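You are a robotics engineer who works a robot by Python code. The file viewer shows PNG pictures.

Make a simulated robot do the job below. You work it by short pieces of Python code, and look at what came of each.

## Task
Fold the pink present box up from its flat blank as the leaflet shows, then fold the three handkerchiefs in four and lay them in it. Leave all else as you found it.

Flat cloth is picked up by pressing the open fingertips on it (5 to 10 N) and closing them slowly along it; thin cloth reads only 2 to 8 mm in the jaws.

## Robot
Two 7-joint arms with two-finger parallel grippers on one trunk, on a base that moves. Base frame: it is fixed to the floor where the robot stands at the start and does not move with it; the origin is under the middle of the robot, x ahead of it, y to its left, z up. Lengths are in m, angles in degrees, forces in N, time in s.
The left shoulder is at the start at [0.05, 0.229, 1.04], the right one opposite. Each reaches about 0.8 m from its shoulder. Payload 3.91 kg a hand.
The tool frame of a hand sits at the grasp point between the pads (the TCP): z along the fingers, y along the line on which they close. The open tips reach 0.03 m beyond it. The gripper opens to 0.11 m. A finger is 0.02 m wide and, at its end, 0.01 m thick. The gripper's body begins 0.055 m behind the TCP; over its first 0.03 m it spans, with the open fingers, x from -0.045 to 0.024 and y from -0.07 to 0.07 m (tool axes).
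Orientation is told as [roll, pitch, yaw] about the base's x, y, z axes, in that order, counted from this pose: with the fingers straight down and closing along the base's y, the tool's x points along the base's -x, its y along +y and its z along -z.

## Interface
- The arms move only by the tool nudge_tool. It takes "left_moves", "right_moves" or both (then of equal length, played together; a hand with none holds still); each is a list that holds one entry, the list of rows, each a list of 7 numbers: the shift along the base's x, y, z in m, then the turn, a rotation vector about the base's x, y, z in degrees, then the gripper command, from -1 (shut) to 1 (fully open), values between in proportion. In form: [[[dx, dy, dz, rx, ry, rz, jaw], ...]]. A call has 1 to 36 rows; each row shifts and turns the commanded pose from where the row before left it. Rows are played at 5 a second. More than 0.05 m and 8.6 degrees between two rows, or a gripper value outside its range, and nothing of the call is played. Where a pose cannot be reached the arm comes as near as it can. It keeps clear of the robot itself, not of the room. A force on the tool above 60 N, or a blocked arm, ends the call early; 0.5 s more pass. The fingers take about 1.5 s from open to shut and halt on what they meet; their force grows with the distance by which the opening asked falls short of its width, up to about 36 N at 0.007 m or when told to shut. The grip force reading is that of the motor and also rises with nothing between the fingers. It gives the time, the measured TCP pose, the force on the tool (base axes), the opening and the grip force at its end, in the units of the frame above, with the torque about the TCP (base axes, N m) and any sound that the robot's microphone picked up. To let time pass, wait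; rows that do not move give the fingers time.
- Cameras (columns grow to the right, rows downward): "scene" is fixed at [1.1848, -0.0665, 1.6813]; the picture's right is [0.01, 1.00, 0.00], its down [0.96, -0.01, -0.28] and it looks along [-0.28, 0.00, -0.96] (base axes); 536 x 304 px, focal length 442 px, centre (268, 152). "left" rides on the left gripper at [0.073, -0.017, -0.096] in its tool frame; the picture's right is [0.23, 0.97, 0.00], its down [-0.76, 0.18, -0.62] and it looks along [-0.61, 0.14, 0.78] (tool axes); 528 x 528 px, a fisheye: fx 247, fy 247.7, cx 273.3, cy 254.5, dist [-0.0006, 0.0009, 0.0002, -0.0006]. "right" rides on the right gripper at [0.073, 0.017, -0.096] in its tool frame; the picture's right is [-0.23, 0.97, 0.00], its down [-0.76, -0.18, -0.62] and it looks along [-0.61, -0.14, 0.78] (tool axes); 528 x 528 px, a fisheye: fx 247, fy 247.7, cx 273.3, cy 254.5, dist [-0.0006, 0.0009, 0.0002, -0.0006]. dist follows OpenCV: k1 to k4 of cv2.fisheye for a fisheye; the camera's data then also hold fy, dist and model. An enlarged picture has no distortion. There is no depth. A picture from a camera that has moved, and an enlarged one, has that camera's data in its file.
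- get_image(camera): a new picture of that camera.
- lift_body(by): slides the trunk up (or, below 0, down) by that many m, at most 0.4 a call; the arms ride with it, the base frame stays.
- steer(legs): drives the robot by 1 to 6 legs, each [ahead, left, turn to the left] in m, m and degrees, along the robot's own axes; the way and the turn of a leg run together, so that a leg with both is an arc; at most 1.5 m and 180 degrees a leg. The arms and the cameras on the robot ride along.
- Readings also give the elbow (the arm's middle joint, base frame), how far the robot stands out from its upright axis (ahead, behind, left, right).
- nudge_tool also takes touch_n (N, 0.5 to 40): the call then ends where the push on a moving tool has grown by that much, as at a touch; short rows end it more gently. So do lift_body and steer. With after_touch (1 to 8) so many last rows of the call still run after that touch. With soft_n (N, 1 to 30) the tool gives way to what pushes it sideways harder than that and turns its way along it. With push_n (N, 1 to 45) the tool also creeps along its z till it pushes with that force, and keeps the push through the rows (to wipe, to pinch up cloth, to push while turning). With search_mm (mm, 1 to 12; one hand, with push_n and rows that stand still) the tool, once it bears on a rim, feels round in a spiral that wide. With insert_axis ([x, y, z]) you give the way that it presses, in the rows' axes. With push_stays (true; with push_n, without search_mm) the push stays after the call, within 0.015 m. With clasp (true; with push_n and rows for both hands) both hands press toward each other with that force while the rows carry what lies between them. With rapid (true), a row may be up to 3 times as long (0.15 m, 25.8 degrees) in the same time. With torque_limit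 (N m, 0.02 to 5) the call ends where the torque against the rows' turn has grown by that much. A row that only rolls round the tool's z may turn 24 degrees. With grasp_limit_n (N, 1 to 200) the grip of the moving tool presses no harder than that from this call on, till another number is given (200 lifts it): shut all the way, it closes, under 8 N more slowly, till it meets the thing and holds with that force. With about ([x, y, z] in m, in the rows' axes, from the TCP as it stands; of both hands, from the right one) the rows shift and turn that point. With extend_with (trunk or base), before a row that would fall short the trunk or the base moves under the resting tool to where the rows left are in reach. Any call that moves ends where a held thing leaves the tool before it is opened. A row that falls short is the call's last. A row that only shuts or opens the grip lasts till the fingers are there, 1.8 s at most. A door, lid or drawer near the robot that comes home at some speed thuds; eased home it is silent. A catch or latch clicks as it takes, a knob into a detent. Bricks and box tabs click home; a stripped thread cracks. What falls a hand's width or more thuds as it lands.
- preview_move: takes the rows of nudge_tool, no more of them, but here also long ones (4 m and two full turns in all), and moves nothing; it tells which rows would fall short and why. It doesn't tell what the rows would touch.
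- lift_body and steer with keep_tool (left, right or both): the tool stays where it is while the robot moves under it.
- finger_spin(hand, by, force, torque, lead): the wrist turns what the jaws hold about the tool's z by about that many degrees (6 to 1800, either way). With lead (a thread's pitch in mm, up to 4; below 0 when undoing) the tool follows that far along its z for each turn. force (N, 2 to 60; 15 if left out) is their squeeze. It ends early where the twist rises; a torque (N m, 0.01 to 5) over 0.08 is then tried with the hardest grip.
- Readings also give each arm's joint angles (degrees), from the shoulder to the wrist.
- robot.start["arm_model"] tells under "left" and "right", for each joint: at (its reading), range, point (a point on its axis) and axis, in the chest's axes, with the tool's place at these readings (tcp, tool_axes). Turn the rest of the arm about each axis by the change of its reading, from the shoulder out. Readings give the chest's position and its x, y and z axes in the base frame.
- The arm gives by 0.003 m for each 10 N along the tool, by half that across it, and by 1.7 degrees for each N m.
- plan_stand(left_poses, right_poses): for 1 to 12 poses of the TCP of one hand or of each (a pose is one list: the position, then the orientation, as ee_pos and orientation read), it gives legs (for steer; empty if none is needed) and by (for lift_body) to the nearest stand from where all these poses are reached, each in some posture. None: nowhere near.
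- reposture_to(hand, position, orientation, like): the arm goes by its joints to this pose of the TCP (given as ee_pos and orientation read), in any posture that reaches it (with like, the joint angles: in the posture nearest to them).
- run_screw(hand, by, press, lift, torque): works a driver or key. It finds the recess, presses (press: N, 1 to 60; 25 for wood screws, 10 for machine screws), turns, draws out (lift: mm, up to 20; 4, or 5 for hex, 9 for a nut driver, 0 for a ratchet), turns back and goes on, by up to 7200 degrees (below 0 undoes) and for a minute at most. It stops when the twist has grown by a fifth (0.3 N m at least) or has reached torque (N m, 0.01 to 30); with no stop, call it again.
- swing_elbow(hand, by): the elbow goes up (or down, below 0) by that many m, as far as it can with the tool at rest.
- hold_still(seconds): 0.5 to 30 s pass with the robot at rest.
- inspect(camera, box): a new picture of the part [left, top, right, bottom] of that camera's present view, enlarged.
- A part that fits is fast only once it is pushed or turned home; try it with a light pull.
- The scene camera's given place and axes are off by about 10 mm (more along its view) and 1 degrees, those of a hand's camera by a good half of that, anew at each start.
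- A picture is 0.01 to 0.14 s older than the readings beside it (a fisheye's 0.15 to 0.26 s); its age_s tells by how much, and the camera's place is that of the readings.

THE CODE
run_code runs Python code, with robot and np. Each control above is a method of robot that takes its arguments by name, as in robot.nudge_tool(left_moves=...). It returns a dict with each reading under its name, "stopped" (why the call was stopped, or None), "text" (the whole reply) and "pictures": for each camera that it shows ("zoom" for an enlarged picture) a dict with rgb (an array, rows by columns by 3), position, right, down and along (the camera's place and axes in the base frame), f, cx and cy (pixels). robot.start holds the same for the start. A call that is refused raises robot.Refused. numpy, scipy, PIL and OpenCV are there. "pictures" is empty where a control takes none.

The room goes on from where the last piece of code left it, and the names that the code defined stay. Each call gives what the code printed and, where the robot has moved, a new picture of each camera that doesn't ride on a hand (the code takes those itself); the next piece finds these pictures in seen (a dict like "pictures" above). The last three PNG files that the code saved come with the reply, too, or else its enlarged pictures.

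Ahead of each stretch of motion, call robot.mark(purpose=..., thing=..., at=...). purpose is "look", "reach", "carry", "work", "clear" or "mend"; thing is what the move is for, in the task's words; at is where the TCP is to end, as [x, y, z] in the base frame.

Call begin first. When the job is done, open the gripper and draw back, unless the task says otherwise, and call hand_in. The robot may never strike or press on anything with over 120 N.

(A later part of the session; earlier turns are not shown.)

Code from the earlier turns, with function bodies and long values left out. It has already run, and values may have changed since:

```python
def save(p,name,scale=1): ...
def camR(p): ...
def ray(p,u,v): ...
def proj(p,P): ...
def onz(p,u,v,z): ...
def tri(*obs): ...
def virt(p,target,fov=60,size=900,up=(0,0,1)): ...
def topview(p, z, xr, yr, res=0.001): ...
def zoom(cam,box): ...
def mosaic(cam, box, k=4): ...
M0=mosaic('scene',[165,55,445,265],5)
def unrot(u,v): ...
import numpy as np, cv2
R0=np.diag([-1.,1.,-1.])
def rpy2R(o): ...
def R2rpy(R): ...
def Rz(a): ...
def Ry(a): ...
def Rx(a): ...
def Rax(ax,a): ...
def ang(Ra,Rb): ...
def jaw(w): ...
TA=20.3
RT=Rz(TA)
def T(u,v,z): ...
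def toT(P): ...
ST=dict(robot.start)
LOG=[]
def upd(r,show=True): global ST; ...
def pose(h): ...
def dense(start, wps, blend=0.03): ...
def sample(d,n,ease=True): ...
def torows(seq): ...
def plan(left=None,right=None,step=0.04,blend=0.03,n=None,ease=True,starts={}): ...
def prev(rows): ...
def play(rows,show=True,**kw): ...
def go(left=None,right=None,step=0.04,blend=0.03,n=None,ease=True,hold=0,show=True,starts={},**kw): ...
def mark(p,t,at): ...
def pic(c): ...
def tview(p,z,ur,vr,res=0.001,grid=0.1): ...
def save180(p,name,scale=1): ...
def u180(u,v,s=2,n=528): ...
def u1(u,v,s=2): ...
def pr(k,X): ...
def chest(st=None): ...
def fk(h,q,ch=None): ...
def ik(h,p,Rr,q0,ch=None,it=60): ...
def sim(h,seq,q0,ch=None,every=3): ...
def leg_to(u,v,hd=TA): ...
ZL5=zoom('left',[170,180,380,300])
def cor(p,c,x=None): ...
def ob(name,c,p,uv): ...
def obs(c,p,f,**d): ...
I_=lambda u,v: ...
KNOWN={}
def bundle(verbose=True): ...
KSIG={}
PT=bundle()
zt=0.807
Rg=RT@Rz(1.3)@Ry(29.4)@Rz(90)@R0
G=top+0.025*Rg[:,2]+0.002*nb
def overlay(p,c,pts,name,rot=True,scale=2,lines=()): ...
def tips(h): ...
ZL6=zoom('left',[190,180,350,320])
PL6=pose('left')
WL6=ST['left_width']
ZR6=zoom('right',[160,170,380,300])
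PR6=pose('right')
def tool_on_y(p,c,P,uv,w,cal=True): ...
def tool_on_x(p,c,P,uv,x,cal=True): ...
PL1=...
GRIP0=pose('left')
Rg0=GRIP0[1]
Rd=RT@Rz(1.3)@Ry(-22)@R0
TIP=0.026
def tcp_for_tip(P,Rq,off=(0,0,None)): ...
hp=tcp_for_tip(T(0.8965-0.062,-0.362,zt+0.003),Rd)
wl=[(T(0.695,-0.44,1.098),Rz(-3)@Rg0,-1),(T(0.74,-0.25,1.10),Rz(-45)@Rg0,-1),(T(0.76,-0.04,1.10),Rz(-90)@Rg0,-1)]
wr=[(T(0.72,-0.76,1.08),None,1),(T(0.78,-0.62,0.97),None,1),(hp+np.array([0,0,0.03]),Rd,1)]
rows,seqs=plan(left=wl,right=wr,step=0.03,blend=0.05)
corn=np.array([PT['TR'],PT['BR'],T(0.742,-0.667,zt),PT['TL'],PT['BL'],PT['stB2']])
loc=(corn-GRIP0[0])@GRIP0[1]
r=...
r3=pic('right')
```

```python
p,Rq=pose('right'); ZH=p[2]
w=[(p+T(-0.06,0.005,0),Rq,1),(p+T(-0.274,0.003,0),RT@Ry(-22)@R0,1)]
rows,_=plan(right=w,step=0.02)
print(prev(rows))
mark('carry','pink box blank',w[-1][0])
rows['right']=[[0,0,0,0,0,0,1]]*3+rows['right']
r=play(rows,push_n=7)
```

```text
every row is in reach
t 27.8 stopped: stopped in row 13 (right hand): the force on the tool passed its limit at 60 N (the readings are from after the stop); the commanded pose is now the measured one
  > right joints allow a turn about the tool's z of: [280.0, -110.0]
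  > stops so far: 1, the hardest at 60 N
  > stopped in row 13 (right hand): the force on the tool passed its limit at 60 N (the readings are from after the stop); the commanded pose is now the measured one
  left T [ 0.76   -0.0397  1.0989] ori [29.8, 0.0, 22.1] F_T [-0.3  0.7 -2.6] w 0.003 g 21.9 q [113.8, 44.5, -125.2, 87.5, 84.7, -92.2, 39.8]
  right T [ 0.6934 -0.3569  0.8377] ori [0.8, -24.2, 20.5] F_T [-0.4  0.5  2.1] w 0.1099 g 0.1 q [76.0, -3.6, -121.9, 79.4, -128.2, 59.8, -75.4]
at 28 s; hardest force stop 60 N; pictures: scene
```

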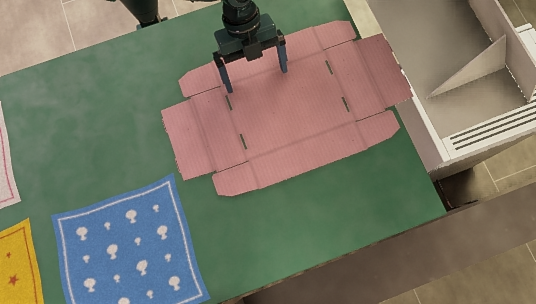

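```python
print(r['text'])
M2=mosaic('scene',[150,0,430,210],4); save(M2,'a.png')
r4=pic('right'); save180(r4,'b.png',2)
```

```text
time_s: 27.8
left_ee_pos: [0.7266, 0.2264, 1.0989]
left_orientation: [29.8, 0.0, 22.1]
left_wrist_force: [-0.5, 0.6, -2.6]
left_moment: [-0.22, -0.1, -0.01]
left_width: 0.003
left_grip_force: 21.9
left_joint angles: [113.8, 44.5, -125.2, 87.5, 84.7, -92.2, 39.8]
left_elbow: [0.477, 0.1929, 1.3426]
right_ee_pos: [0.7742, -0.0942, 0.8377]
right_orientation: [0.8, -24.2, 20.5]
right_wrist_force: [-0.5, 0.3, 2.1]
right_moment: [0.01, -0.06, -0.02]
right_width: 0.1099
right_grip_force: 0.1
right_joint angles: [76.0, -3.6, -121.9, 79.4, -128.2, 59.8, -75.4]
right_elbow: [0.771, -0.3671, 1.1749]
right joints allow a turn about the tool's z of: [280.0, -110.0]
trunk travel left (down, up): [-0.48, 0.023]
robot x, y, heading: [0.3794, -0.308, 20.4]
stands out: [0.56, 0.3, 0.51, 0.3]
chest position: [0.3791, -0.3075, 1.2594]
chest axes: [[0.9366, 0.3503, -0.0001], [-0.3503, 0.9366, -0.0002], [0.0, 0.0002, 1.0]]
stops so far: 1, the hardest at 60 N
stopped in row 13 (right hand): the force on the tool passed its limit at 60 N (the readings are from after the stop); the commanded pose is now the measured one
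at 28 s; pictures: a.png, b.png
```

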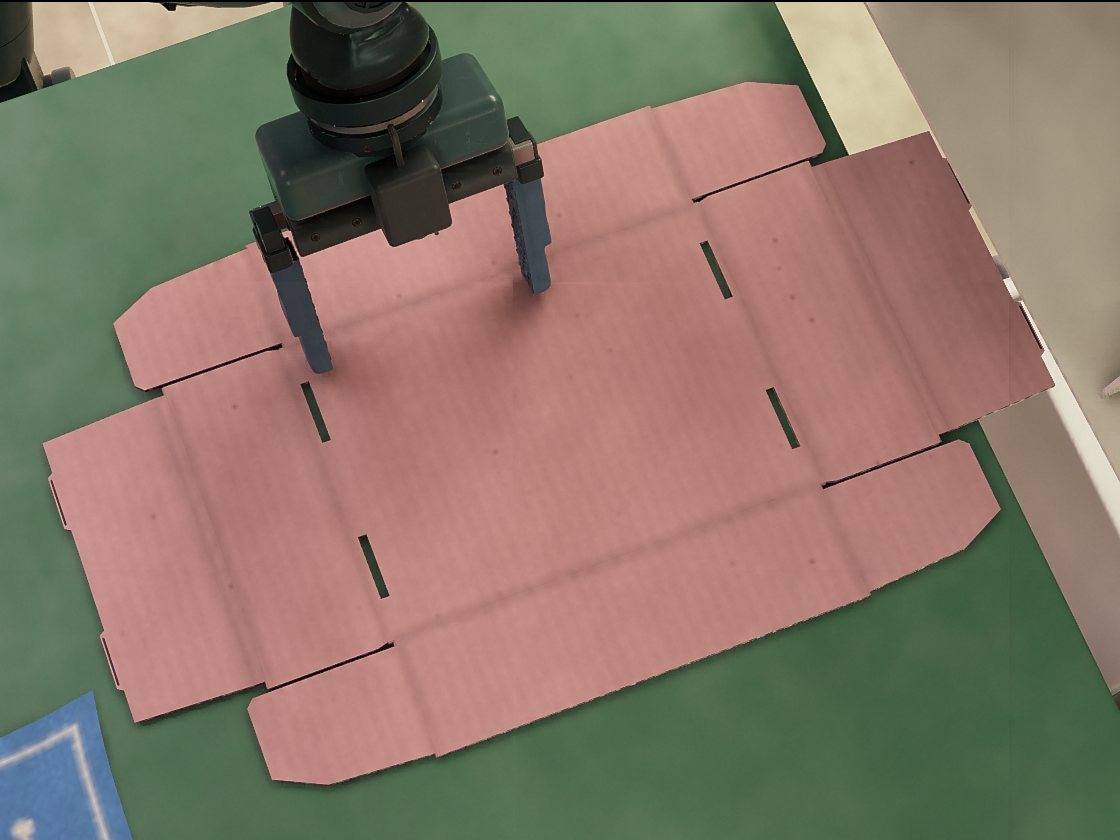

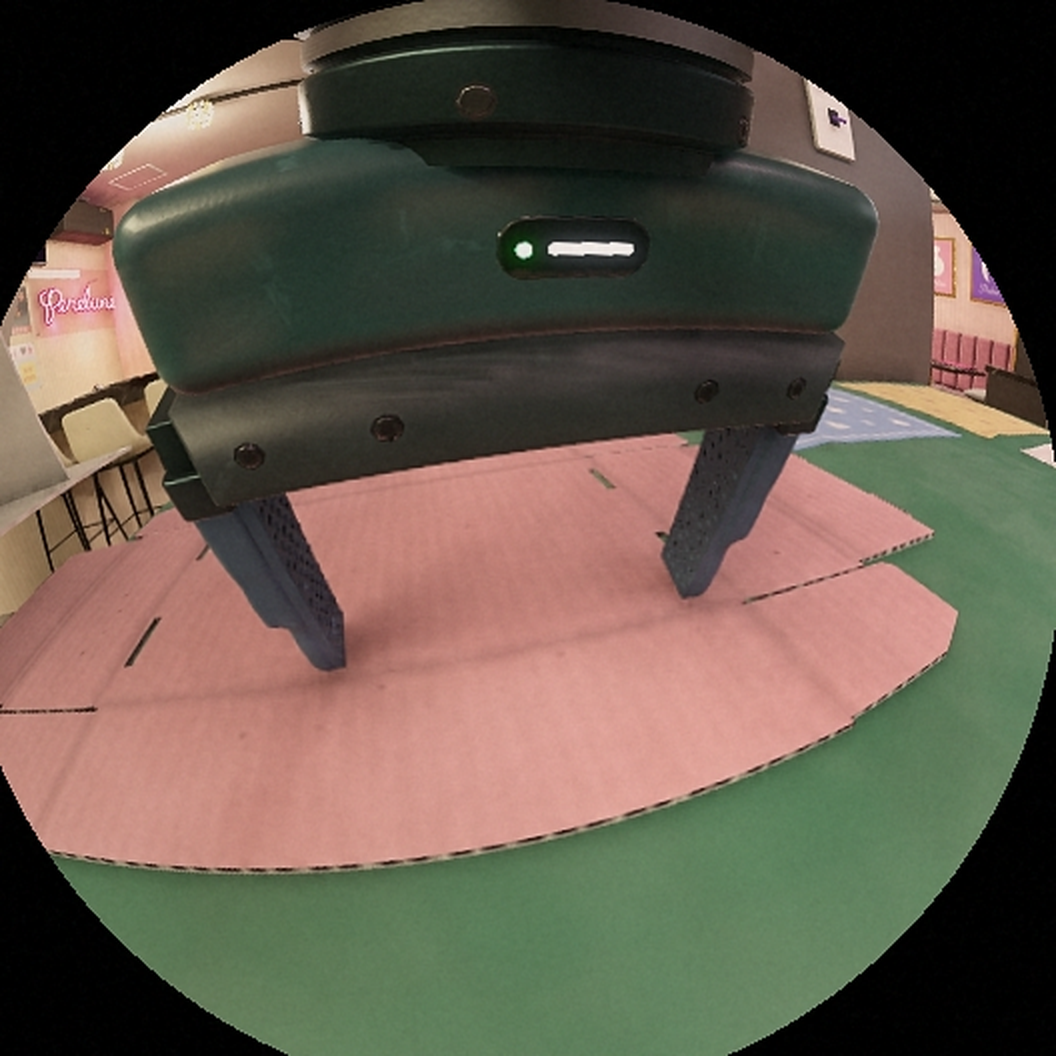

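```python
PR4=pose('right')
def addtip(name,c,p,uv,P,loc,sig=0.0015):
    KNOWN[name]=P[0]+P[1]@np.array(loc); KSIG[name]=sig; ob(name,c,p,uv)
TIP=0.025
for i,(uv,loc) in enumerate([((242,516),(-.01,WL6/2,TIP)),((173,679),(.01,WL6/2,TIP)),((751,798),(.01,-WL6/2,TIP))]): addtip('tip_l6%d'%i,'left',ZL6,u180(*uv),PL6,loc)
for i,(uv,loc) in enumerate([((144,430),(-.01,.055,TIP)),((80,542),(.01,.055,TIP)),((973,600),(-.01,-.055,TIP)),((977,728),(.01,-.055,TIP))]): addtip('tip_l5%d'%i,'left',ZL5,u180(*uv),PL1,loc)
for i,(uv,loc) in enumerate([((139,575),(-.01,.055,TIP)),((140,701),(.01,.055,TIP)),((846,450),(-.01,-.055,TIP)),((899,544),(.01,-.055,TIP))]): addtip('tip_r6%d'%i,'right',ZR6,u180(*uv),PR6,loc)
addtip('s_r4a','scene',M2,(331,371),PR4,(-.01,-.055,TIP),0.003); addtip('s_r4b','scene',M2,(533,293),PR4,(-.01,.055,TIP),0.003)
ZT=0.8075
PT=bundle()
for k in('TL','TR','BL','BR','tabNL','tabFL','tabFR','blNL'): print(k,toT(PT[k]))
ptsM0=dict(fA=(355,414),fB=(878,210),fC=(1058,587),fD=(512,808),sA=(302,283),sB=(818,87),sC=(1126,731),sD=(572,958),
 eL1=(50,550),eL2=(181,919),eR1=(1180,115),eR2=(1351,449),oL1=(200,473),oL2=(351,872),oR1=(1025,156),oR2=(1209,524),
 slot1=(385,461),slot1b=(416,540),slot2=(466,664),slot2b=(498,746),slot3=(894,264),slot3b=(928,338),slot4=(986,458),slot4b=(1022,536),
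 earA=(136,388),earA2=(166,472),earA3=(182,340),earB=(1008,57),earB2=(1046,132),earB3=(941,52),earC=(1288,613),earD=(360,992),earA4=(179,477),tab1=(57,598),tab2=(82,663))
zt=0.8075
W={k:onz(cor(M0,'scene'),*p,zt+0.003) for k,p in ptsM0.items()}
C0=np.mean([W[k] for k in('fA','fB','fC','fD')],0); dv=(W['fB']-W['fA']+W['fC']-W['fD']+W['eR1']+W['eR2']-W['eL1']-W['eL2']); a=np.arctan2(dv[1],dv[0])-np.pi/2
print(toT(C0),np.degrees(a)-TA); Rb=Rz(np.degrees(a))
BM={k:(W[k]-C0)@Rb for k in W}
print({k:tuple((v[:2]*1000).round(1).tolist()) for k,v in BM.items()})
```

```text
left [0.86 0.46 0.22] [-3.1 -1.6  0.7]
right [ 0.4  -0.53 -0.16] [  3.7   3.1 -12.4]
scene [-0.92 -0.85  0.19] [ 7.6 -8.6 23.2]
z 0.8078810493177901 rms 0.5016729332037076
TL [ 0.6834 -0.2466  1.0733]
TR [ 0.691  -0.6639  1.0715]
BL [ 0.535  -0.2489  0.8146]
BR [ 0.5448 -0.6668  0.8085]
tabNL [ 0.5001 -0.1155  0.8067]
tabFL [ 1.0913 -0.1151  0.8084]
tabFR [ 1.0933 -1.1431  0.8056]
blNL [ 0.8306 -0.5818  0.8089]
[ 0.8902 -0.3247  0.8105] 1.0844018003021247
{'fA': (-84.9, -115.4), 'fB': (-85.9, 115.4), 'fC': (85.3, 115.4), 'fD': (85.5, -115.5), 'sA': (-145.5, -115.6), 'sB': (-145.6, 114.9), 'sC': (146.5, 115.2), 'sD': (146.2, -115.4), 'eL1': (-77.8, -247.7), 'eL2': (77.5, -247.6), 'eR1': (-77.2, 248.7), 'eR2': (78.1, 247.4), 'oL1': (-85.2, -181.7), 'oL2': (85.1, -181.4), 'oR1': (-84.8, 181.5), 'oR2': (84.6, 181.5), 'slot1': (-62.0, -111.2), 'slot1b': (-27.0, -111.4), 'slot2': (26.8, -111.3), 'slot2b': (61.3, -111.6), 'slot3': (-61.9, 111.7), 'slot3b': (-27.6, 111.3), 'slot4': (27.0, 111.6), 'slot4b': (61.4, 111.2), 'earA': (-128.6, -193.7), 'earA2': (-90.7, -194.2), 'earA3': (-140.9, -169.5), 'earB': (-128.0, 194.0), 'earB2': (-91.3, 194.1), 'earB3': (-140.7, 169.1), 'earC': (128.3, 193.9), 'earD': (128.1, -194.1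), 'earA4': (-86.8, -190.0), 'tab1': (-58.3, -251.4), 'tab2': (-29.9, -250.6)}
at 28 s; pictures: none, as the robot has not moved
```

```python
def fitblank(p,c,d,f=lambda u,v:(u,v)):
    A=np.array([BM[k][:2] for k in d]); B=np.array([toT(onz(cor(p,c),*f(*uv),zt+0.003))[:2] for uv in d.values()])
    a,b=A-A.mean(0),B-B.mean(0); th=np.arctan2((a[:,0]*b[:,1]-a[:,1]*b[:,0]).sum(),(a*b).sum())
    R2=Rz(np.degrees(th))[:2,:2]; c0=B.mean(0)-R2@A.mean(0)
    print('blank centre',c0,'yaw',np.degrees(th).round(2),'res mm',(np.linalg.norm(A@R2.T+c0-B,axis=1)*1000).round(1))
    return c0,np.degrees(th)
c0,yw=fitblank(M2,'scene',dict(slot1=(305,383),slot1b=(326,440),slot4b=(796,447),sC=(870,595),sD=(436,756),sB=(651,107)))
p,Rq=pose('right'); du=0.617-c0[0]; print(du)
Rh=RT@Ry(-22)@R0
mark('carry','pink box blank',p+T(du,0,0))
r=go(right=[(np.array([*(p+T(-0.002,0,0))[:2],ZH-0.0012]),Rh,1)],n=2,touch_n=12)
p,Rq=pose('right')
if not r['stopped']:
    r=play({'right':[[*T(-0.01,0,0),0,0,0,1]]*4},touch_n=12)
```

```text
blank centre [ 0.7762 -0.3188] yaw -0.26 res mm [1.  0.6 0.3 0.4 0.1 0.4]
-0.15920405942473925
t 28.7 stopped: None
  > right joints allow a turn about the tool's z of: [280.0, -100.0]
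  > stops so far: 1, the hardest at 60 N
  left T [ 0.76  -0.04   1.099] ori [29.8, 0.0, 22.1] F_T [-0.1  0.4 -2.8] w 0.003 g 21.2 q [113.8, 44.5, -125.2, 87.5, 84.7, -92.2, 39.8]
  right T [ 0.693  -0.3568  0.8379] ori [0.6, -22.4, 19.9] F_T [ 1.2 -0.   4.6] w 0.1099 g 0.1 q [75.9, -3.7, -121.2, 78.4, -125.5, 59.9, -77.2]
t 30.7 stopped: None
  > right joints allow a turn about the tool's z of: [270.0, -110.0]
  > stops so far: 1, the hardest at 60 N
  left T [ 0.7601 -0.0398  1.099 ] ori [29.8, 0.0, 22.1] F_T [-0.   0.5 -2.9] w 0.003 g 21.6 q [113.8, 44.5, -125.2, 87.5, 84.7, -92.2, 39.7]
  right T [ 0.6513 -0.3566  0.8375] ori [0.5, -22.3, 19.9] F_T [ 0.9 -0.1  3.6] w 0.1099 g 0.0 q [75.7, -3.5, -122.2, 86.1, -129.2, 63.8, -69.7]
at 31 s; pictures: scene
```

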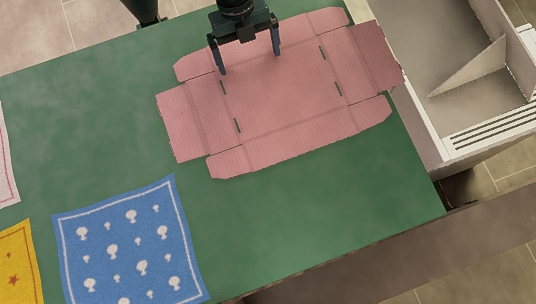

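```python
def upd(r,show=True):
    global ST
    if 'left_ee_pos' in r: ST=r
    LOG.append({k:v for k,v in r.items() if k!='pictures'})
    if show:
        print('t',r.get('time_s'),'stopped:',r.get('stopped'))
        known=('time_s','left_','right_','trunk','robot x','stands','chest','at ','stopped in','stops so far','left joints allow','right joints allow')
        for ln in r['text'].split('\n'):
            if not ln.startswith(known): print('  >',ln)
        for h in('left','right'):
            print(' ',h,'T',toT(r[h+'_ee_pos']),'ori',r[h+'_orientation'],'F',toT(r[h+'_wrist_force']).round(1),'M',toT(r[h+'_moment']).round(2),'w',r[h+'_width'],'g',r[h+'_grip_force'],'q',np.round(r[h+'_joint angles']).astype(int))
    return r
r=play({'right':[[*T(-0.01,0,0),0,0,0,1]]*12},touch_n=12)
M3=mosaic('scene',[130,0,410,160],4); save(M3,'a.png')
r5=pic('right'); save180(r5,'b.png',2)
```

```text
t 36.0 stopped: None
  left T [ 0.7602 -0.0397  1.099 ] ori [29.8, 0.0, 22.1] F [-0.1  0.6 -2.9] M [-0.2  -0.02 -0.01] w 0.003 g 21.5 q [ 114   44 -125   88   85  -92   40]
  right T [ 0.531  -0.3569  0.8373] ori [0.4, -22.2, 20.0] F [ 1.  -0.2  4.5] M [ 0.2  -0.06 -0.13] w 0.1099 g 0.1 q [  72   -7 -125  102 -137   77  -51]
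at 36 s; pictures: scene, a.png, b.png
```

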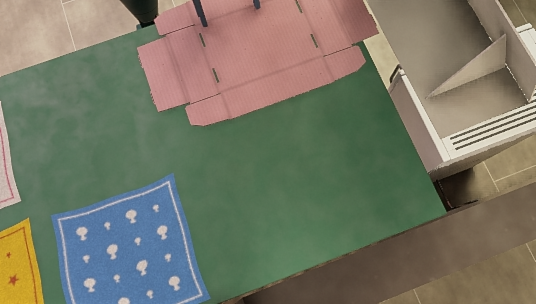

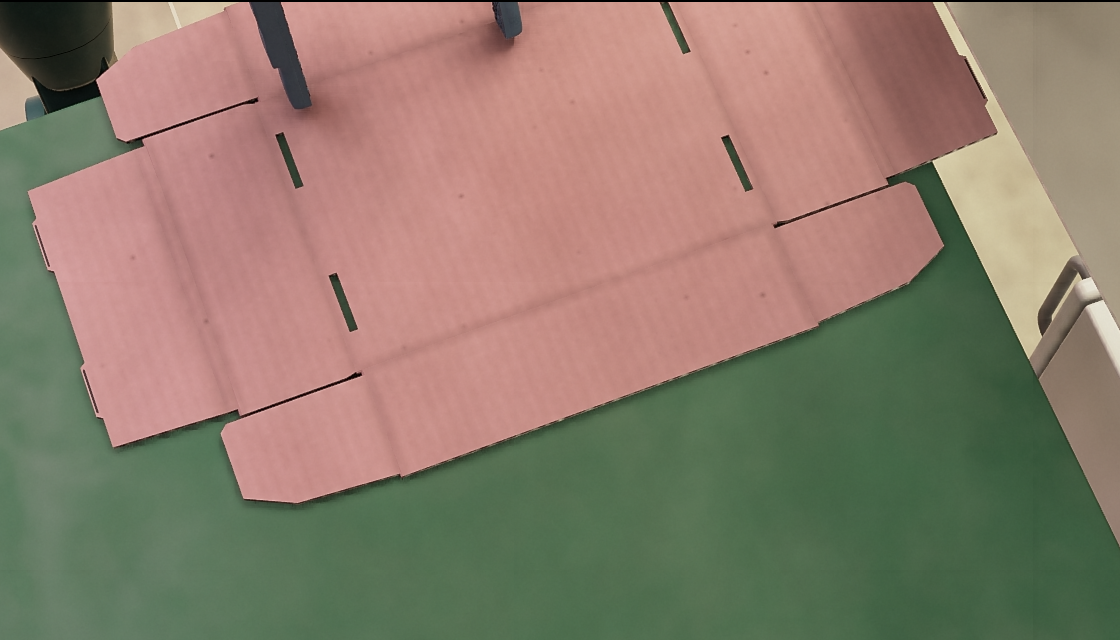

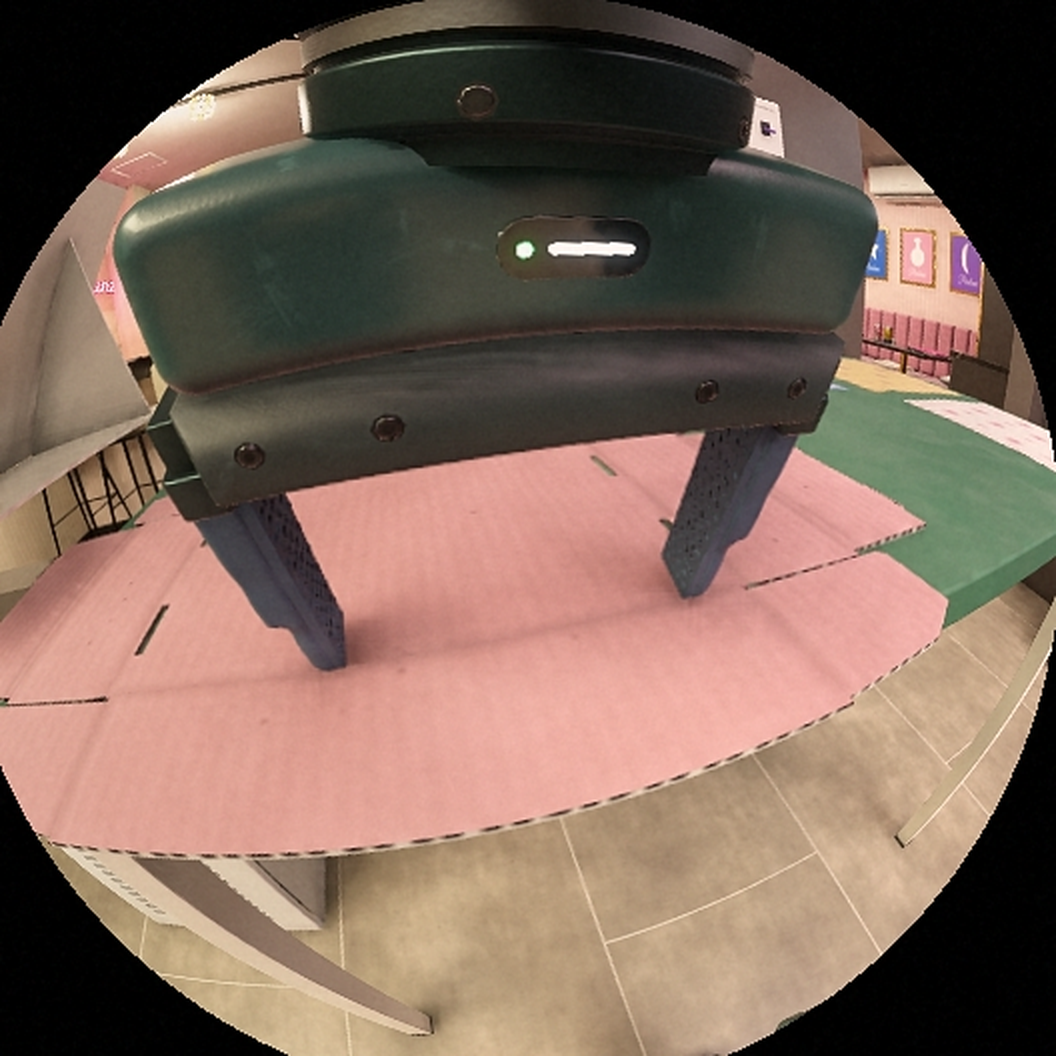

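```python
c0,yw=fitblank(M3,'scene',dict(slot1=(280,133),slot1b=(299,187),slot4b=(749,190),sC=(819,325),sD=(401,476),eL1=(28,190),eL2=(113,446),eR2=(997,133)))
Rg1=Rz(-181.2)@Rg0; G1=T(0.94,-0.345,GRIP0[0][2])
wl=[(T(0.85,-0.17,1.095),Rz(-135)@Rg0,-1),(T(0.935,-0.33,1.075),Rz(-178)@Rg0,-1),(G1+np.array([0,0,0.008]),Rg1,-1)]
rows,seqs=plan(left=wl,step=0.035,blend=0.04); print(len(rows['left']),prev(rows))
mark('carry','leaflet stand (to the back of the table)',G1)
r=play(rows)
if not r['stopped']:
    r=play({'left':[[0,0,-0.003,0,0,0,-1]]*5},touch_n=2.5)
```

```text
blank centre [ 0.6193 -0.3239] yaw 0.03 res mm [0.6 0.3 0.  0.3 0.1 0.4 0.3 0.2]
18 every row is in reach
t 40.3 stopped: None
  left T [ 0.9388 -0.3454  1.0546] ori [29.5, 0.0, -69.2] F [-0.5  0.3 -2.8] M [-0.02  0.08  0.  ] w 0.003 g 21.6 q [  95    7 -111   50   85  -56  -40]
  right T [ 0.5305 -0.3566  0.8371] ori [0.5, -22.1, 20.0] F [ 0.9 -0.1  4.4] M [ 0.26 -0.05 -0.04] w 0.1099 g 0.0 q [  72   -7 -125  102 -137   77  -51]
t 41.5 stopped: stopped in row 4 (left hand): the force on the tool changed by as much as was asked; the commanded pose now lies on the row's line, as far along as the tool got
  left T [ 0.9393 -0.3457  1.0502] ori [29.7, -0.2, -69.0] F [-0.6  0.3 -2. ] M [-0.17 -0.1   0.04] w 0.003 g 22.3 q [  94    7 -111   50   84  -56  -40]
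  right T [ 0.5294 -0.357   0.8373] ori [0.5, -22.1, 20.0] F [-0.5  0.1  1.7] M [ 0.02 -0.03  0.  ] w 0.1099 g 0.0 q [  71   -7 -125  102 -137   77  -51]
at 42 s; pictures: scene
```

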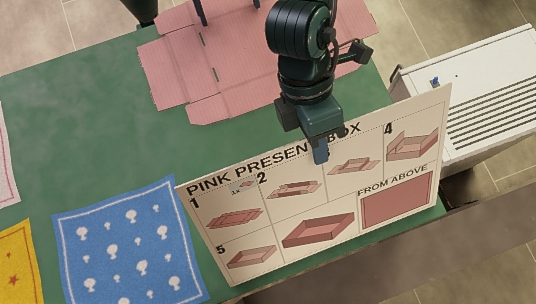

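```python
mark('clear','leaflet stand',G1)
r=play({'left':[[0,0,-0.002,0,0,0,-1],[0,0,0,0,0,0,jaw(0.035)]]},grasp_limit_n=200)
def B(X,Y,Z=0):  # blank frame -> base; Z over the table
    return T(c0[0],c0[1],zt)+RT@Rz(yw)@np.array([X,Y,Z],float)
def Bi(P): return (np.asarray(P)-T(c0[0],c0[1],zt))@(RT@Rz(yw))
def RB(): return RT@Rz(yw)
pl,Rl=pose('left'); prr,Rr=pose('right')
Rw=RB()@Ry(5)@Rz(-90)@R0; w=0.06
def pad(P,Rq,w,s=1): return np.asarray(P)-Rq@np.array([0,s*w/2,TIP])
st=pad(B(0.146+0.009,0.02,0.012),Rw,w)
Rh=RT@Rx(0.6)@Ry(-22)@R0
hold=B(-0.04,-0.03,0)-Rh@np.array([0.01,0,TIP]); hold[2]=0.8375+0.006
wl=[(pl-0.065*Rl[:,2],Rl,jaw(0.04)),(T(0.80,-0.32,1.06),None,jaw(0.05)),(st+np.array([0,0,0.06]),Rw,jaw(w)),(st,Rw,jaw(w))]
wr=[(prr+np.array([0,0,0.012]),Rh,1),(hold+np.array([0,0,0.006]),Rh,1),(hold,Rh,1)]
rows,seqs=plan(left=wl,right=wr,step=0.035,blend=0.03)
for k in range(2): pass
print(len(rows['left']),prev(rows))
# fingers of the left hand against the board's top edge
for s in seqs['left'][:9]: print(toT(s[0]+s[1]@np.array([0,0.04,TIP])).round(3),toT(s[0]+s[1]@np.array([0,0.08,-0.055])).round(3))
```

```text
t 42.4 stopped: None
  left T [ 0.9393 -0.3453  1.0484] ori [29.7, -0.2, -69.5] F [-0.5  0.1 -0.3] M [ 0.   -0.09  0.01] w 0.035 g 0.1 q [  94    7 -111   50   84  -56  -41]
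  right T [ 0.5298 -0.3568  0.8374] ori [0.5, -22.1, 20.0] F [-0.9  0.4  0.9] M [ 0.02 -0.03  0.02] w 0.1099 g 0.1 q [  72   -7 -125  102 -137   77  -51]
15 every row is in reach
[ 0.986 -0.345  1.047] [ 0.982 -0.345  1.136]
[ 0.981 -0.345  1.057] [ 0.976 -0.345  1.146]
[ 0.968 -0.345  1.079] [ 0.963 -0.345  1.168]
[ 0.948 -0.344  1.099] [ 0.944 -0.343  1.188]
[ 0.919 -0.337  1.088] [ 0.914 -0.336  1.177]
[ 0.888 -0.33   1.075] [ 0.883 -0.329  1.165]
[ 0.858 -0.322  1.063] [ 0.853 -0.322  1.152]
[ 0.841 -0.318  1.038] [ 0.842 -0.318  1.128]
[ 0.831 -0.315  1.008] [ 0.841 -0.315  1.097]
at 42 s; pictures: scene
```

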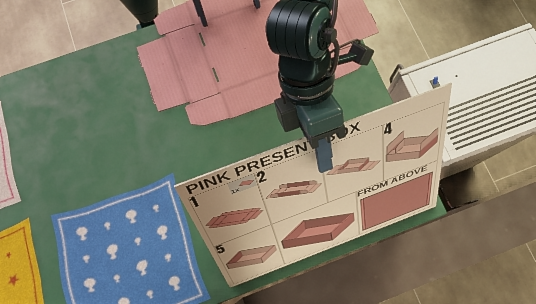

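```python
wl=[(pl-0.075*Rl[:,2],Rl,jaw(0.04)),(T(0.82,-0.325,1.10),None,jaw(0.05)),(st+np.array([0,0,0.06]),Rw,jaw(w)),(st,Rw,jaw(w))]
rows,seqs=plan(left=wl,right=wr,step=0.035,blend=0.03)
mark('reach','pink box: far long wall',st)
r=play(rows)
ZL7=zoom('left',[150,120,400,320]); save180(ZL7,'a.png',2); PL7=pose('left')
r6=pic('right'); save180(r6,'b.png',2)
M4=mosaic('scene',[130,0,410,160],4); save(M4,'c.png')
```

```text
t 45.8 stopped: None
  left T [ 0.7462 -0.3042  0.8467] ori [-5.1, 0.0, -69.7] F [ 0.   0.1 -0.2] M [0.   0.01 0.  ] w 0.0593 g 0.0 q [  79   17 -117   68   96  -61  -40]
  right T [ 0.5789 -0.3544  0.8431] ori [0.5, -22.2, 20.0] F [-0.4  0.   0.2] M [ 0.   -0.02 -0.02] w 0.1099 g 0.1 q [  74   -5 -123   97 -134   72  -58]
at 46 s; pictures: scene, a.png, b.png, c.png
```

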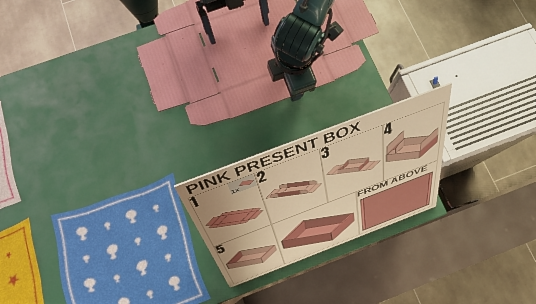

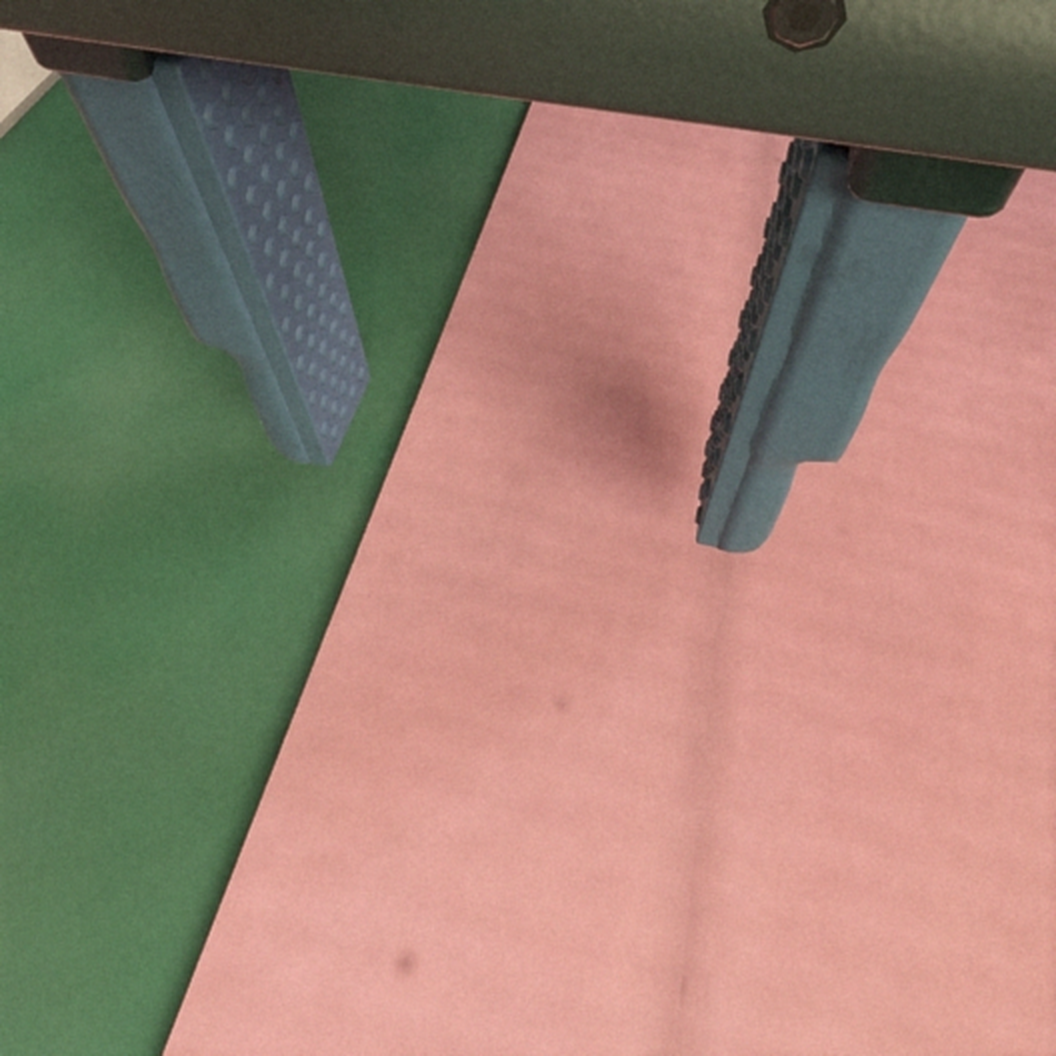

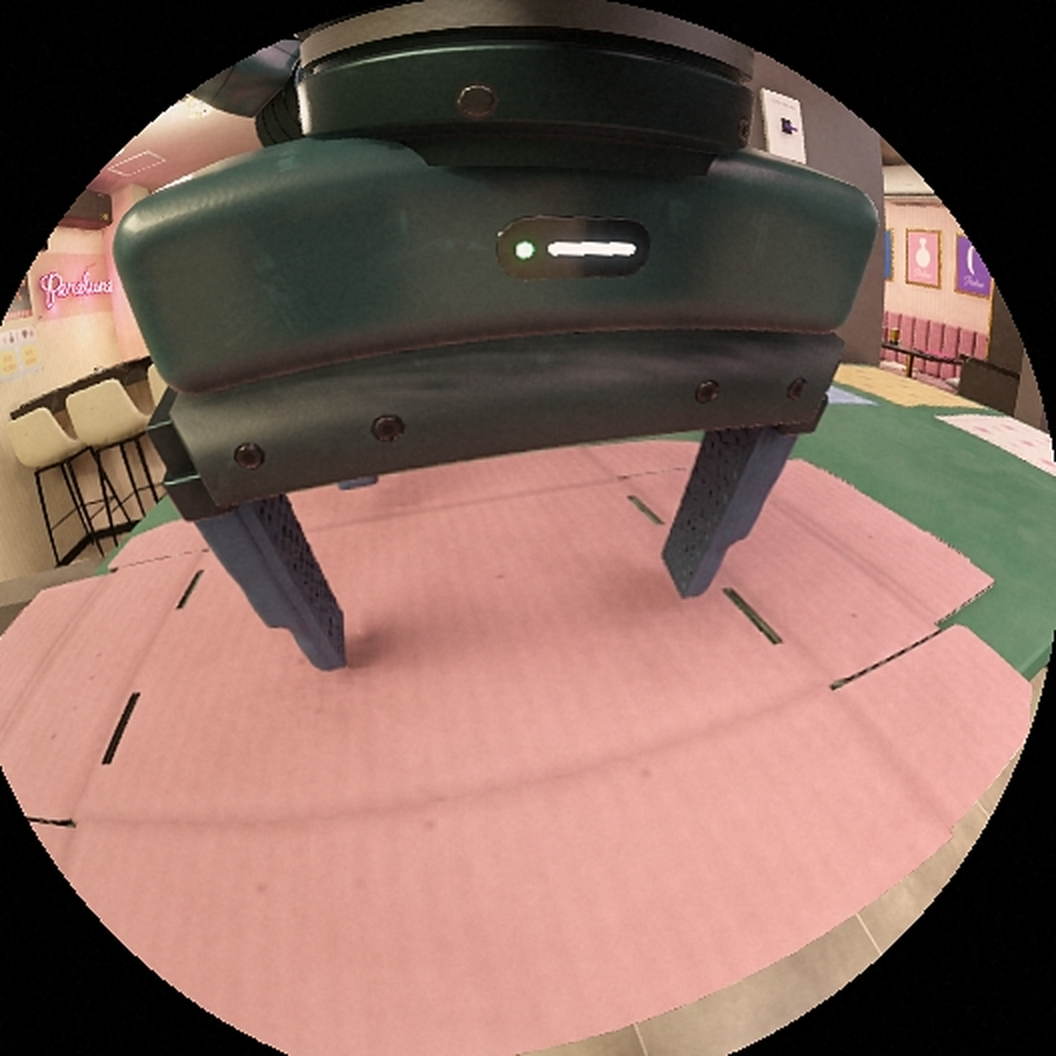

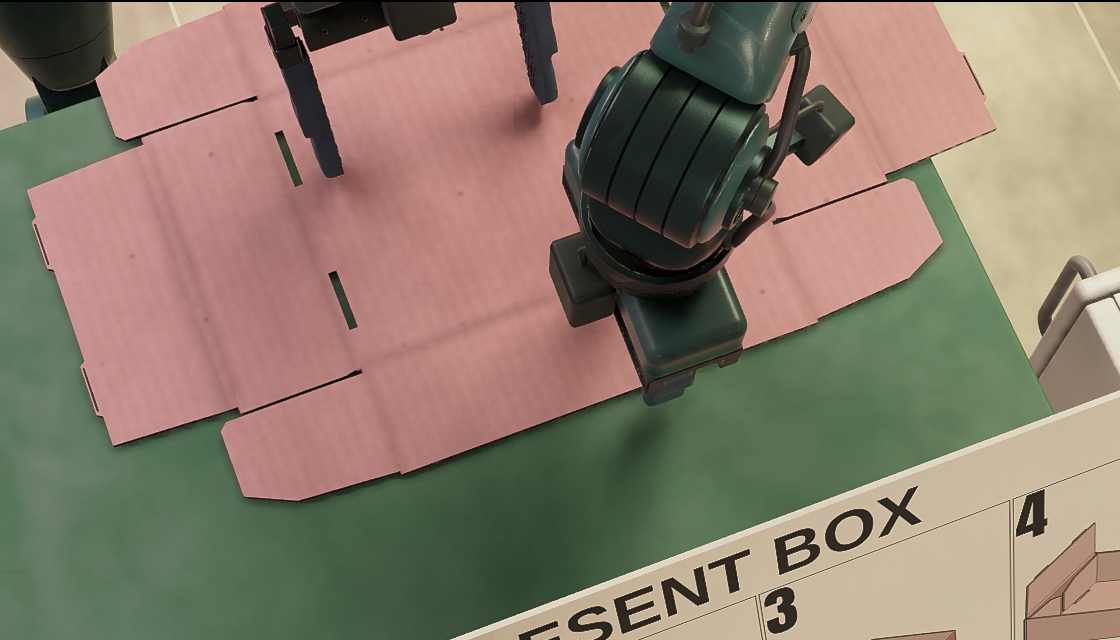

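```python
JW=jaw(w)
r=play({'left':[[0,0,-0.003,0,0,0,JW]]*7},touch_n=1.5)
pl,Rl=pose('left'); print('pad edge',Bi(pl+Rl@np.array([0,ST['left_width']/2,TIP]))*1000)
mark('work','pink box: hold the floor down',hold)
r=play({'right':[[0,0,-0.003,0,0,0,1]]*3+[[0,0,0,0,0,0,1]]*2})
ZL8=zoom('left',[270,220,370,300]); save180(ZL8,'a.png',2); PL8=pose('left')
```

```text
t 47.5 stopped: stopped in row 6 (left hand): the force on the tool changed by as much as was asked; the commanded pose now lies on the row's line, as far along as the tool got
  left T [ 0.7468 -0.3037  0.8348] ori [-5.0, 0.0, -69.6] F [-0.1  0.3  0.3] M [-0.01 -0.02  0.01] w 0.0593 g 0.1 q [  78   17 -117   66   95  -61  -41]
  right T [ 0.579  -0.3543  0.8433] ori [0.5, -22.2, 20.0] F [-0.6  0.1  0. ] M [-0.01 -0.06 -0.02] w 0.1099 g 0.1 q [  74   -5 -123   97 -134   72  -58]
pad edge [154.94    20.1931  -0.189 ]
t 48.6 stopped: None
  left T [ 0.7464 -0.3038  0.8348] ori [-5.0, 0.0, -69.7] F [ 0.1  0.2 -0.1] M [-0.02  0.02  0.01] w 0.0593 g 0.1 q [  77   17 -117   66   95  -61  -41]
  right T [ 0.5792 -0.3541  0.8376] ori [0.7, -22.3, 20.0] F [-0.4 -1.7  7.6] M [ 0.05 -0.04  0.  ] w 0.1097 g 0.1 q [  74   -5 -124   97 -134   71  -58]
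at 49 s; pictures: scene, a.png
```

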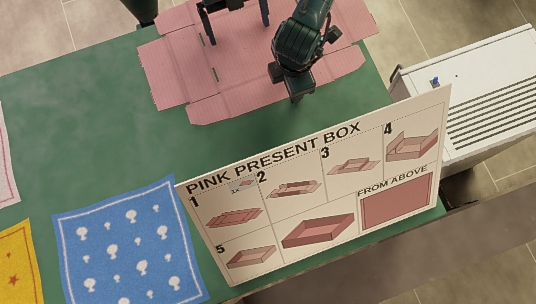

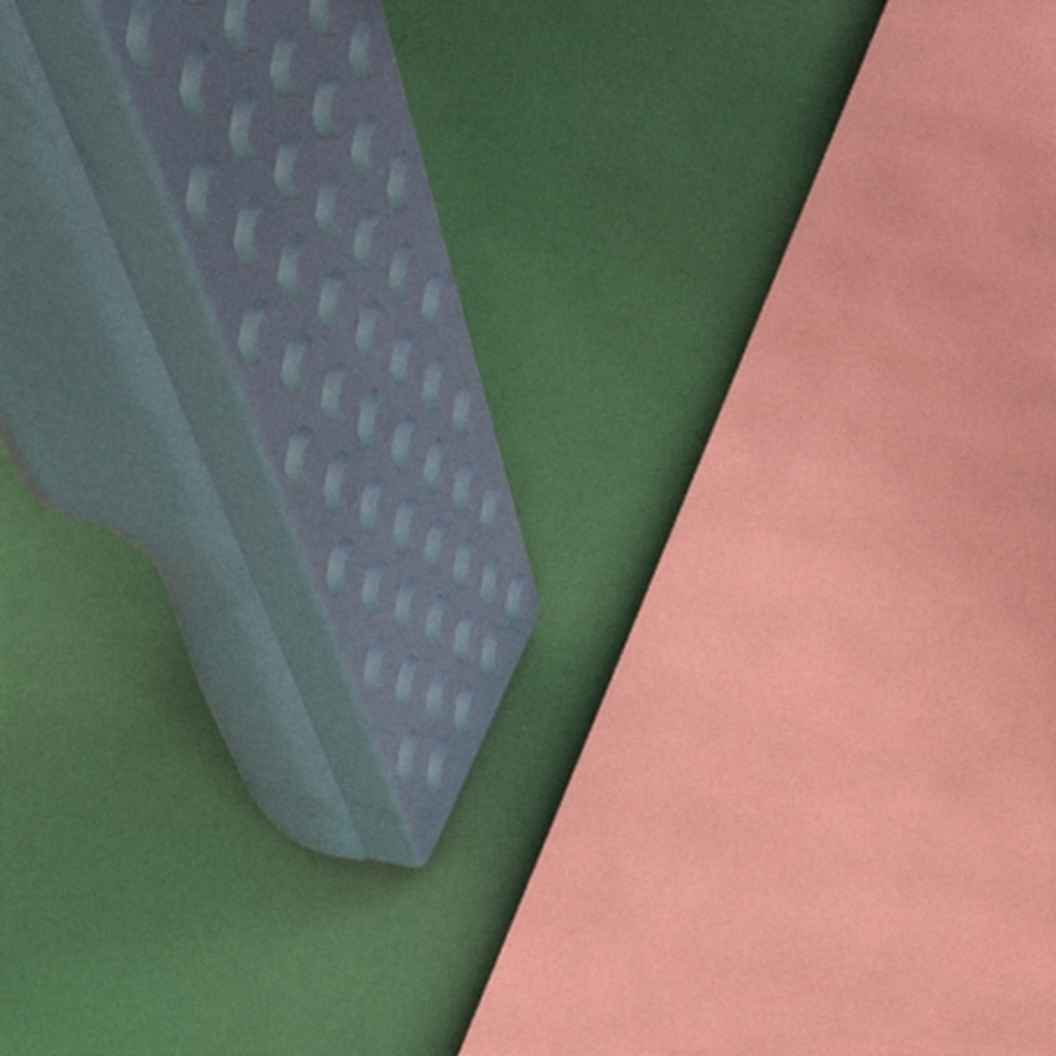

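```python
q=cor(ZL8,'left')
a=Bi(onz(q,*u180(425,866),zt)); b=Bi(onz(q,*u180(540,610),zt)); e1=Bi(onz(q,*u180(459,1055),zt+0.003)); e2=Bi(onz(q,*u180(887,1),zt+0.003))
print(a*1000,b*1000,e1*1000,e2*1000)
gap=(a[0]+b[0])/2-(e1[0]+e2[0])/2; print('gap',gap)
mark('work','pink box: far long wall',pl)
d=-(gap+0.0008)
r=play({'left':[[*(RB()@np.array([d/3,0,0])),0,0,0,JW]]*3+[[0,0,0,0,0,0,JW]]*2,'right':[[0,0,-0.002,0,0,0,1]]+[[0,0,0,0,0,0,1]]*4})
ZL8=zoom('left',[270,220,370,300]); save180(ZL8,'a.png',2); PL8=pose('left')
```

```text
[155.636   30.1592   0.    ] [155.5551  11.3966   0.    ] [148.7652  41.9111   3.    ] [149.1751 -46.3781   3.    ]
gap 0.006625384701390846
t 49.7 stopped: None
  left T [ 0.74   -0.3041  0.8353] ori [-4.7, 0.0, -69.6] F [ 3.1 -0.6 -0.3] M [-0.03 -0.05  0.  ] w 0.0598 g 1.5 q [  78   18 -117   68   94  -60  -39]
  right T [ 0.5792 -0.354   0.8375] ori [0.7, -22.4, 20.0] F [-1.3 -3.5 13.4] M [ 0.05 -0.06  0.01] w 0.1097 g 0.0 q [  74   -5 -124   96 -134   71  -58]
at 50 s; pictures: scene, a.png
```

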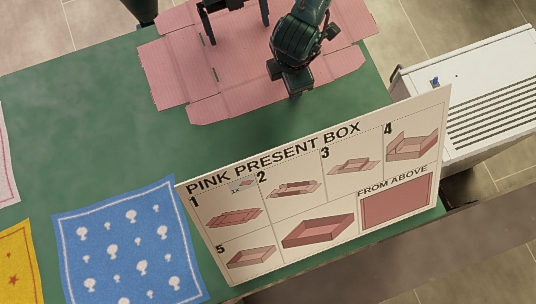

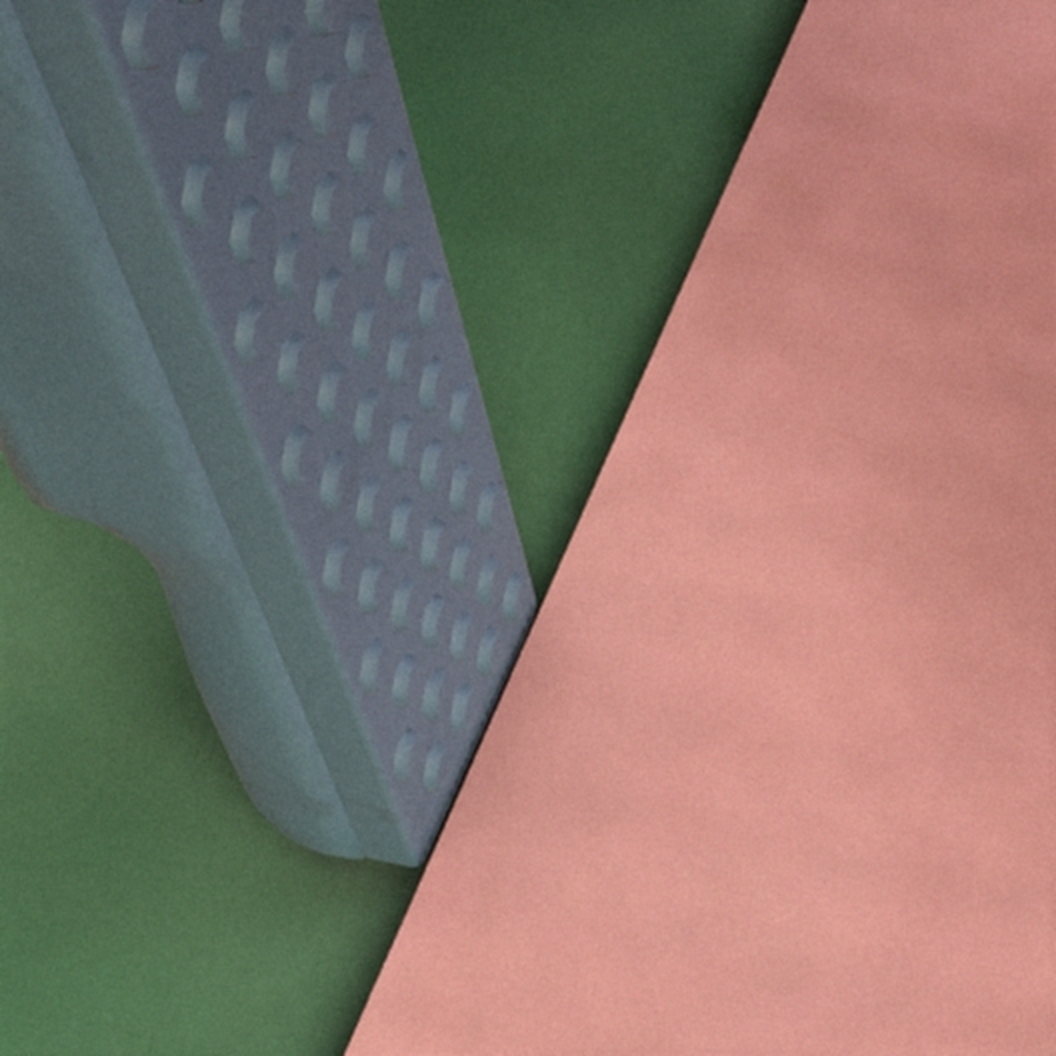

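```python
Rr_=0.0605
def arc(th,bias): t=np.radians(th); return np.array([-Rr_*(1-np.cos(t))-bias,0,Rr_*np.sin(t)])
seq=[arc(0,0),arc(0,0.0007),arc(2,0.0009),arc(5,0.001),arc(8.5,0.001),arc(12,0.001)]
rows={'left':[[*(RB()@(b-a)),0,0,0,JW] for a,b in zip(seq[:-1],seq[1:])]}
r=play(rows); last=seq[-1]
ZL8=zoom('left',[230,180,400,310]); save180(ZL8,'a.png',2); PL8=pose('left')
```

```text
t 51.2 stopped: None
  left T [ 0.7366 -0.3045  0.848 ] ori [-5.0, 0.0, -69.7] F [ 0.2  0.2 -0.1] M [-0.02  0.03  0.  ] w 0.0593 g 0.1 q [  79   19 -117   71   94  -61  -38]
  right T [ 0.5789 -0.3536  0.8375] ori [0.7, -22.4, 20.1] F [-1.6 -2.6 12.6] M [ 0.06 -0.07  0.03] w 0.1097 g 0.0 q [  74   -5 -124   96 -134   71  -58]
at 51 s; pictures: scene, a.png
```

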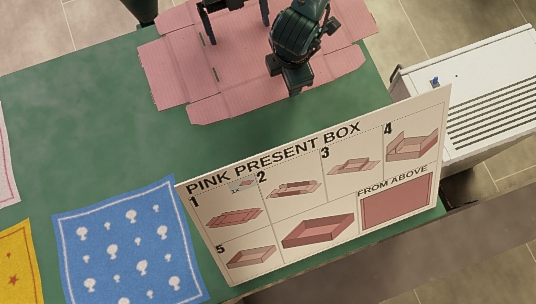

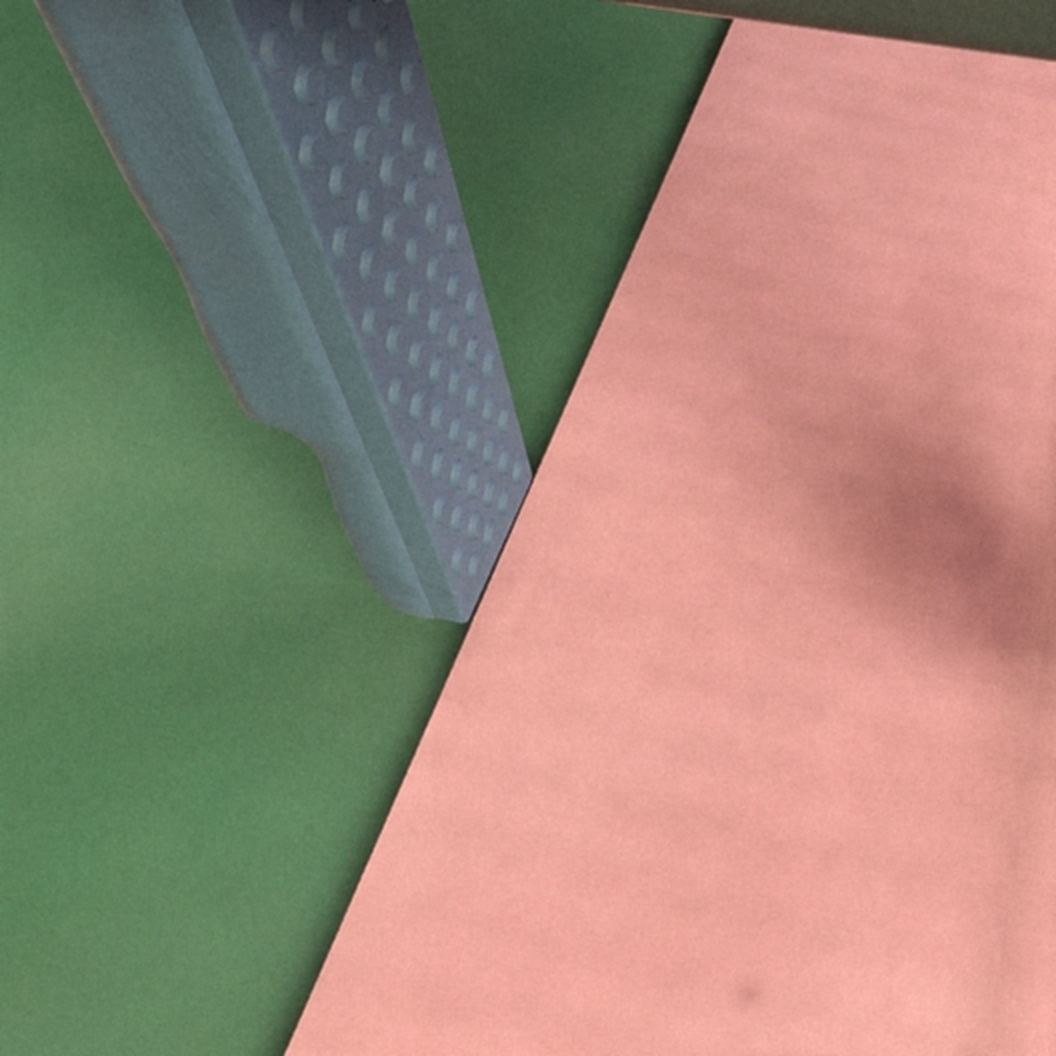

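```python
q=cor(ZL8,'left')
for z in(0.003,0.0155): print(z,Bi(onz(q,*u180(284,1055),zt+z))*1000,Bi(onz(q,*u180(733,19),zt+z))*1000)
M5=mosaic('scene',[130,0,410,160],4); save(M5,'a.png')
fitblank(M4,'scene',dict(slot1=(279,131),slot1b=(298,185),sC=(817,323),sD=(400,474),eL1=(27,189),eL2=(113,445),eR2=(996,129)))
r6=pic('right'); save180(zoom('right',[150,240,400,310]),'b.png',2)
```

```text
0.003 [148.4112  70.5936   3.    ] [149.4214 -88.9024   3.    ]
0.0155 [144.4453  72.6097  15.5   ] [145.3613 -72.0157  15.5   ]
blank centre [ 0.6178 -0.3241] yaw 0.16 res mm [0.6 0.4 0.5 0.2 0.3 0.5 0.7]
at 51 s; pictures: a.png, b.png
```

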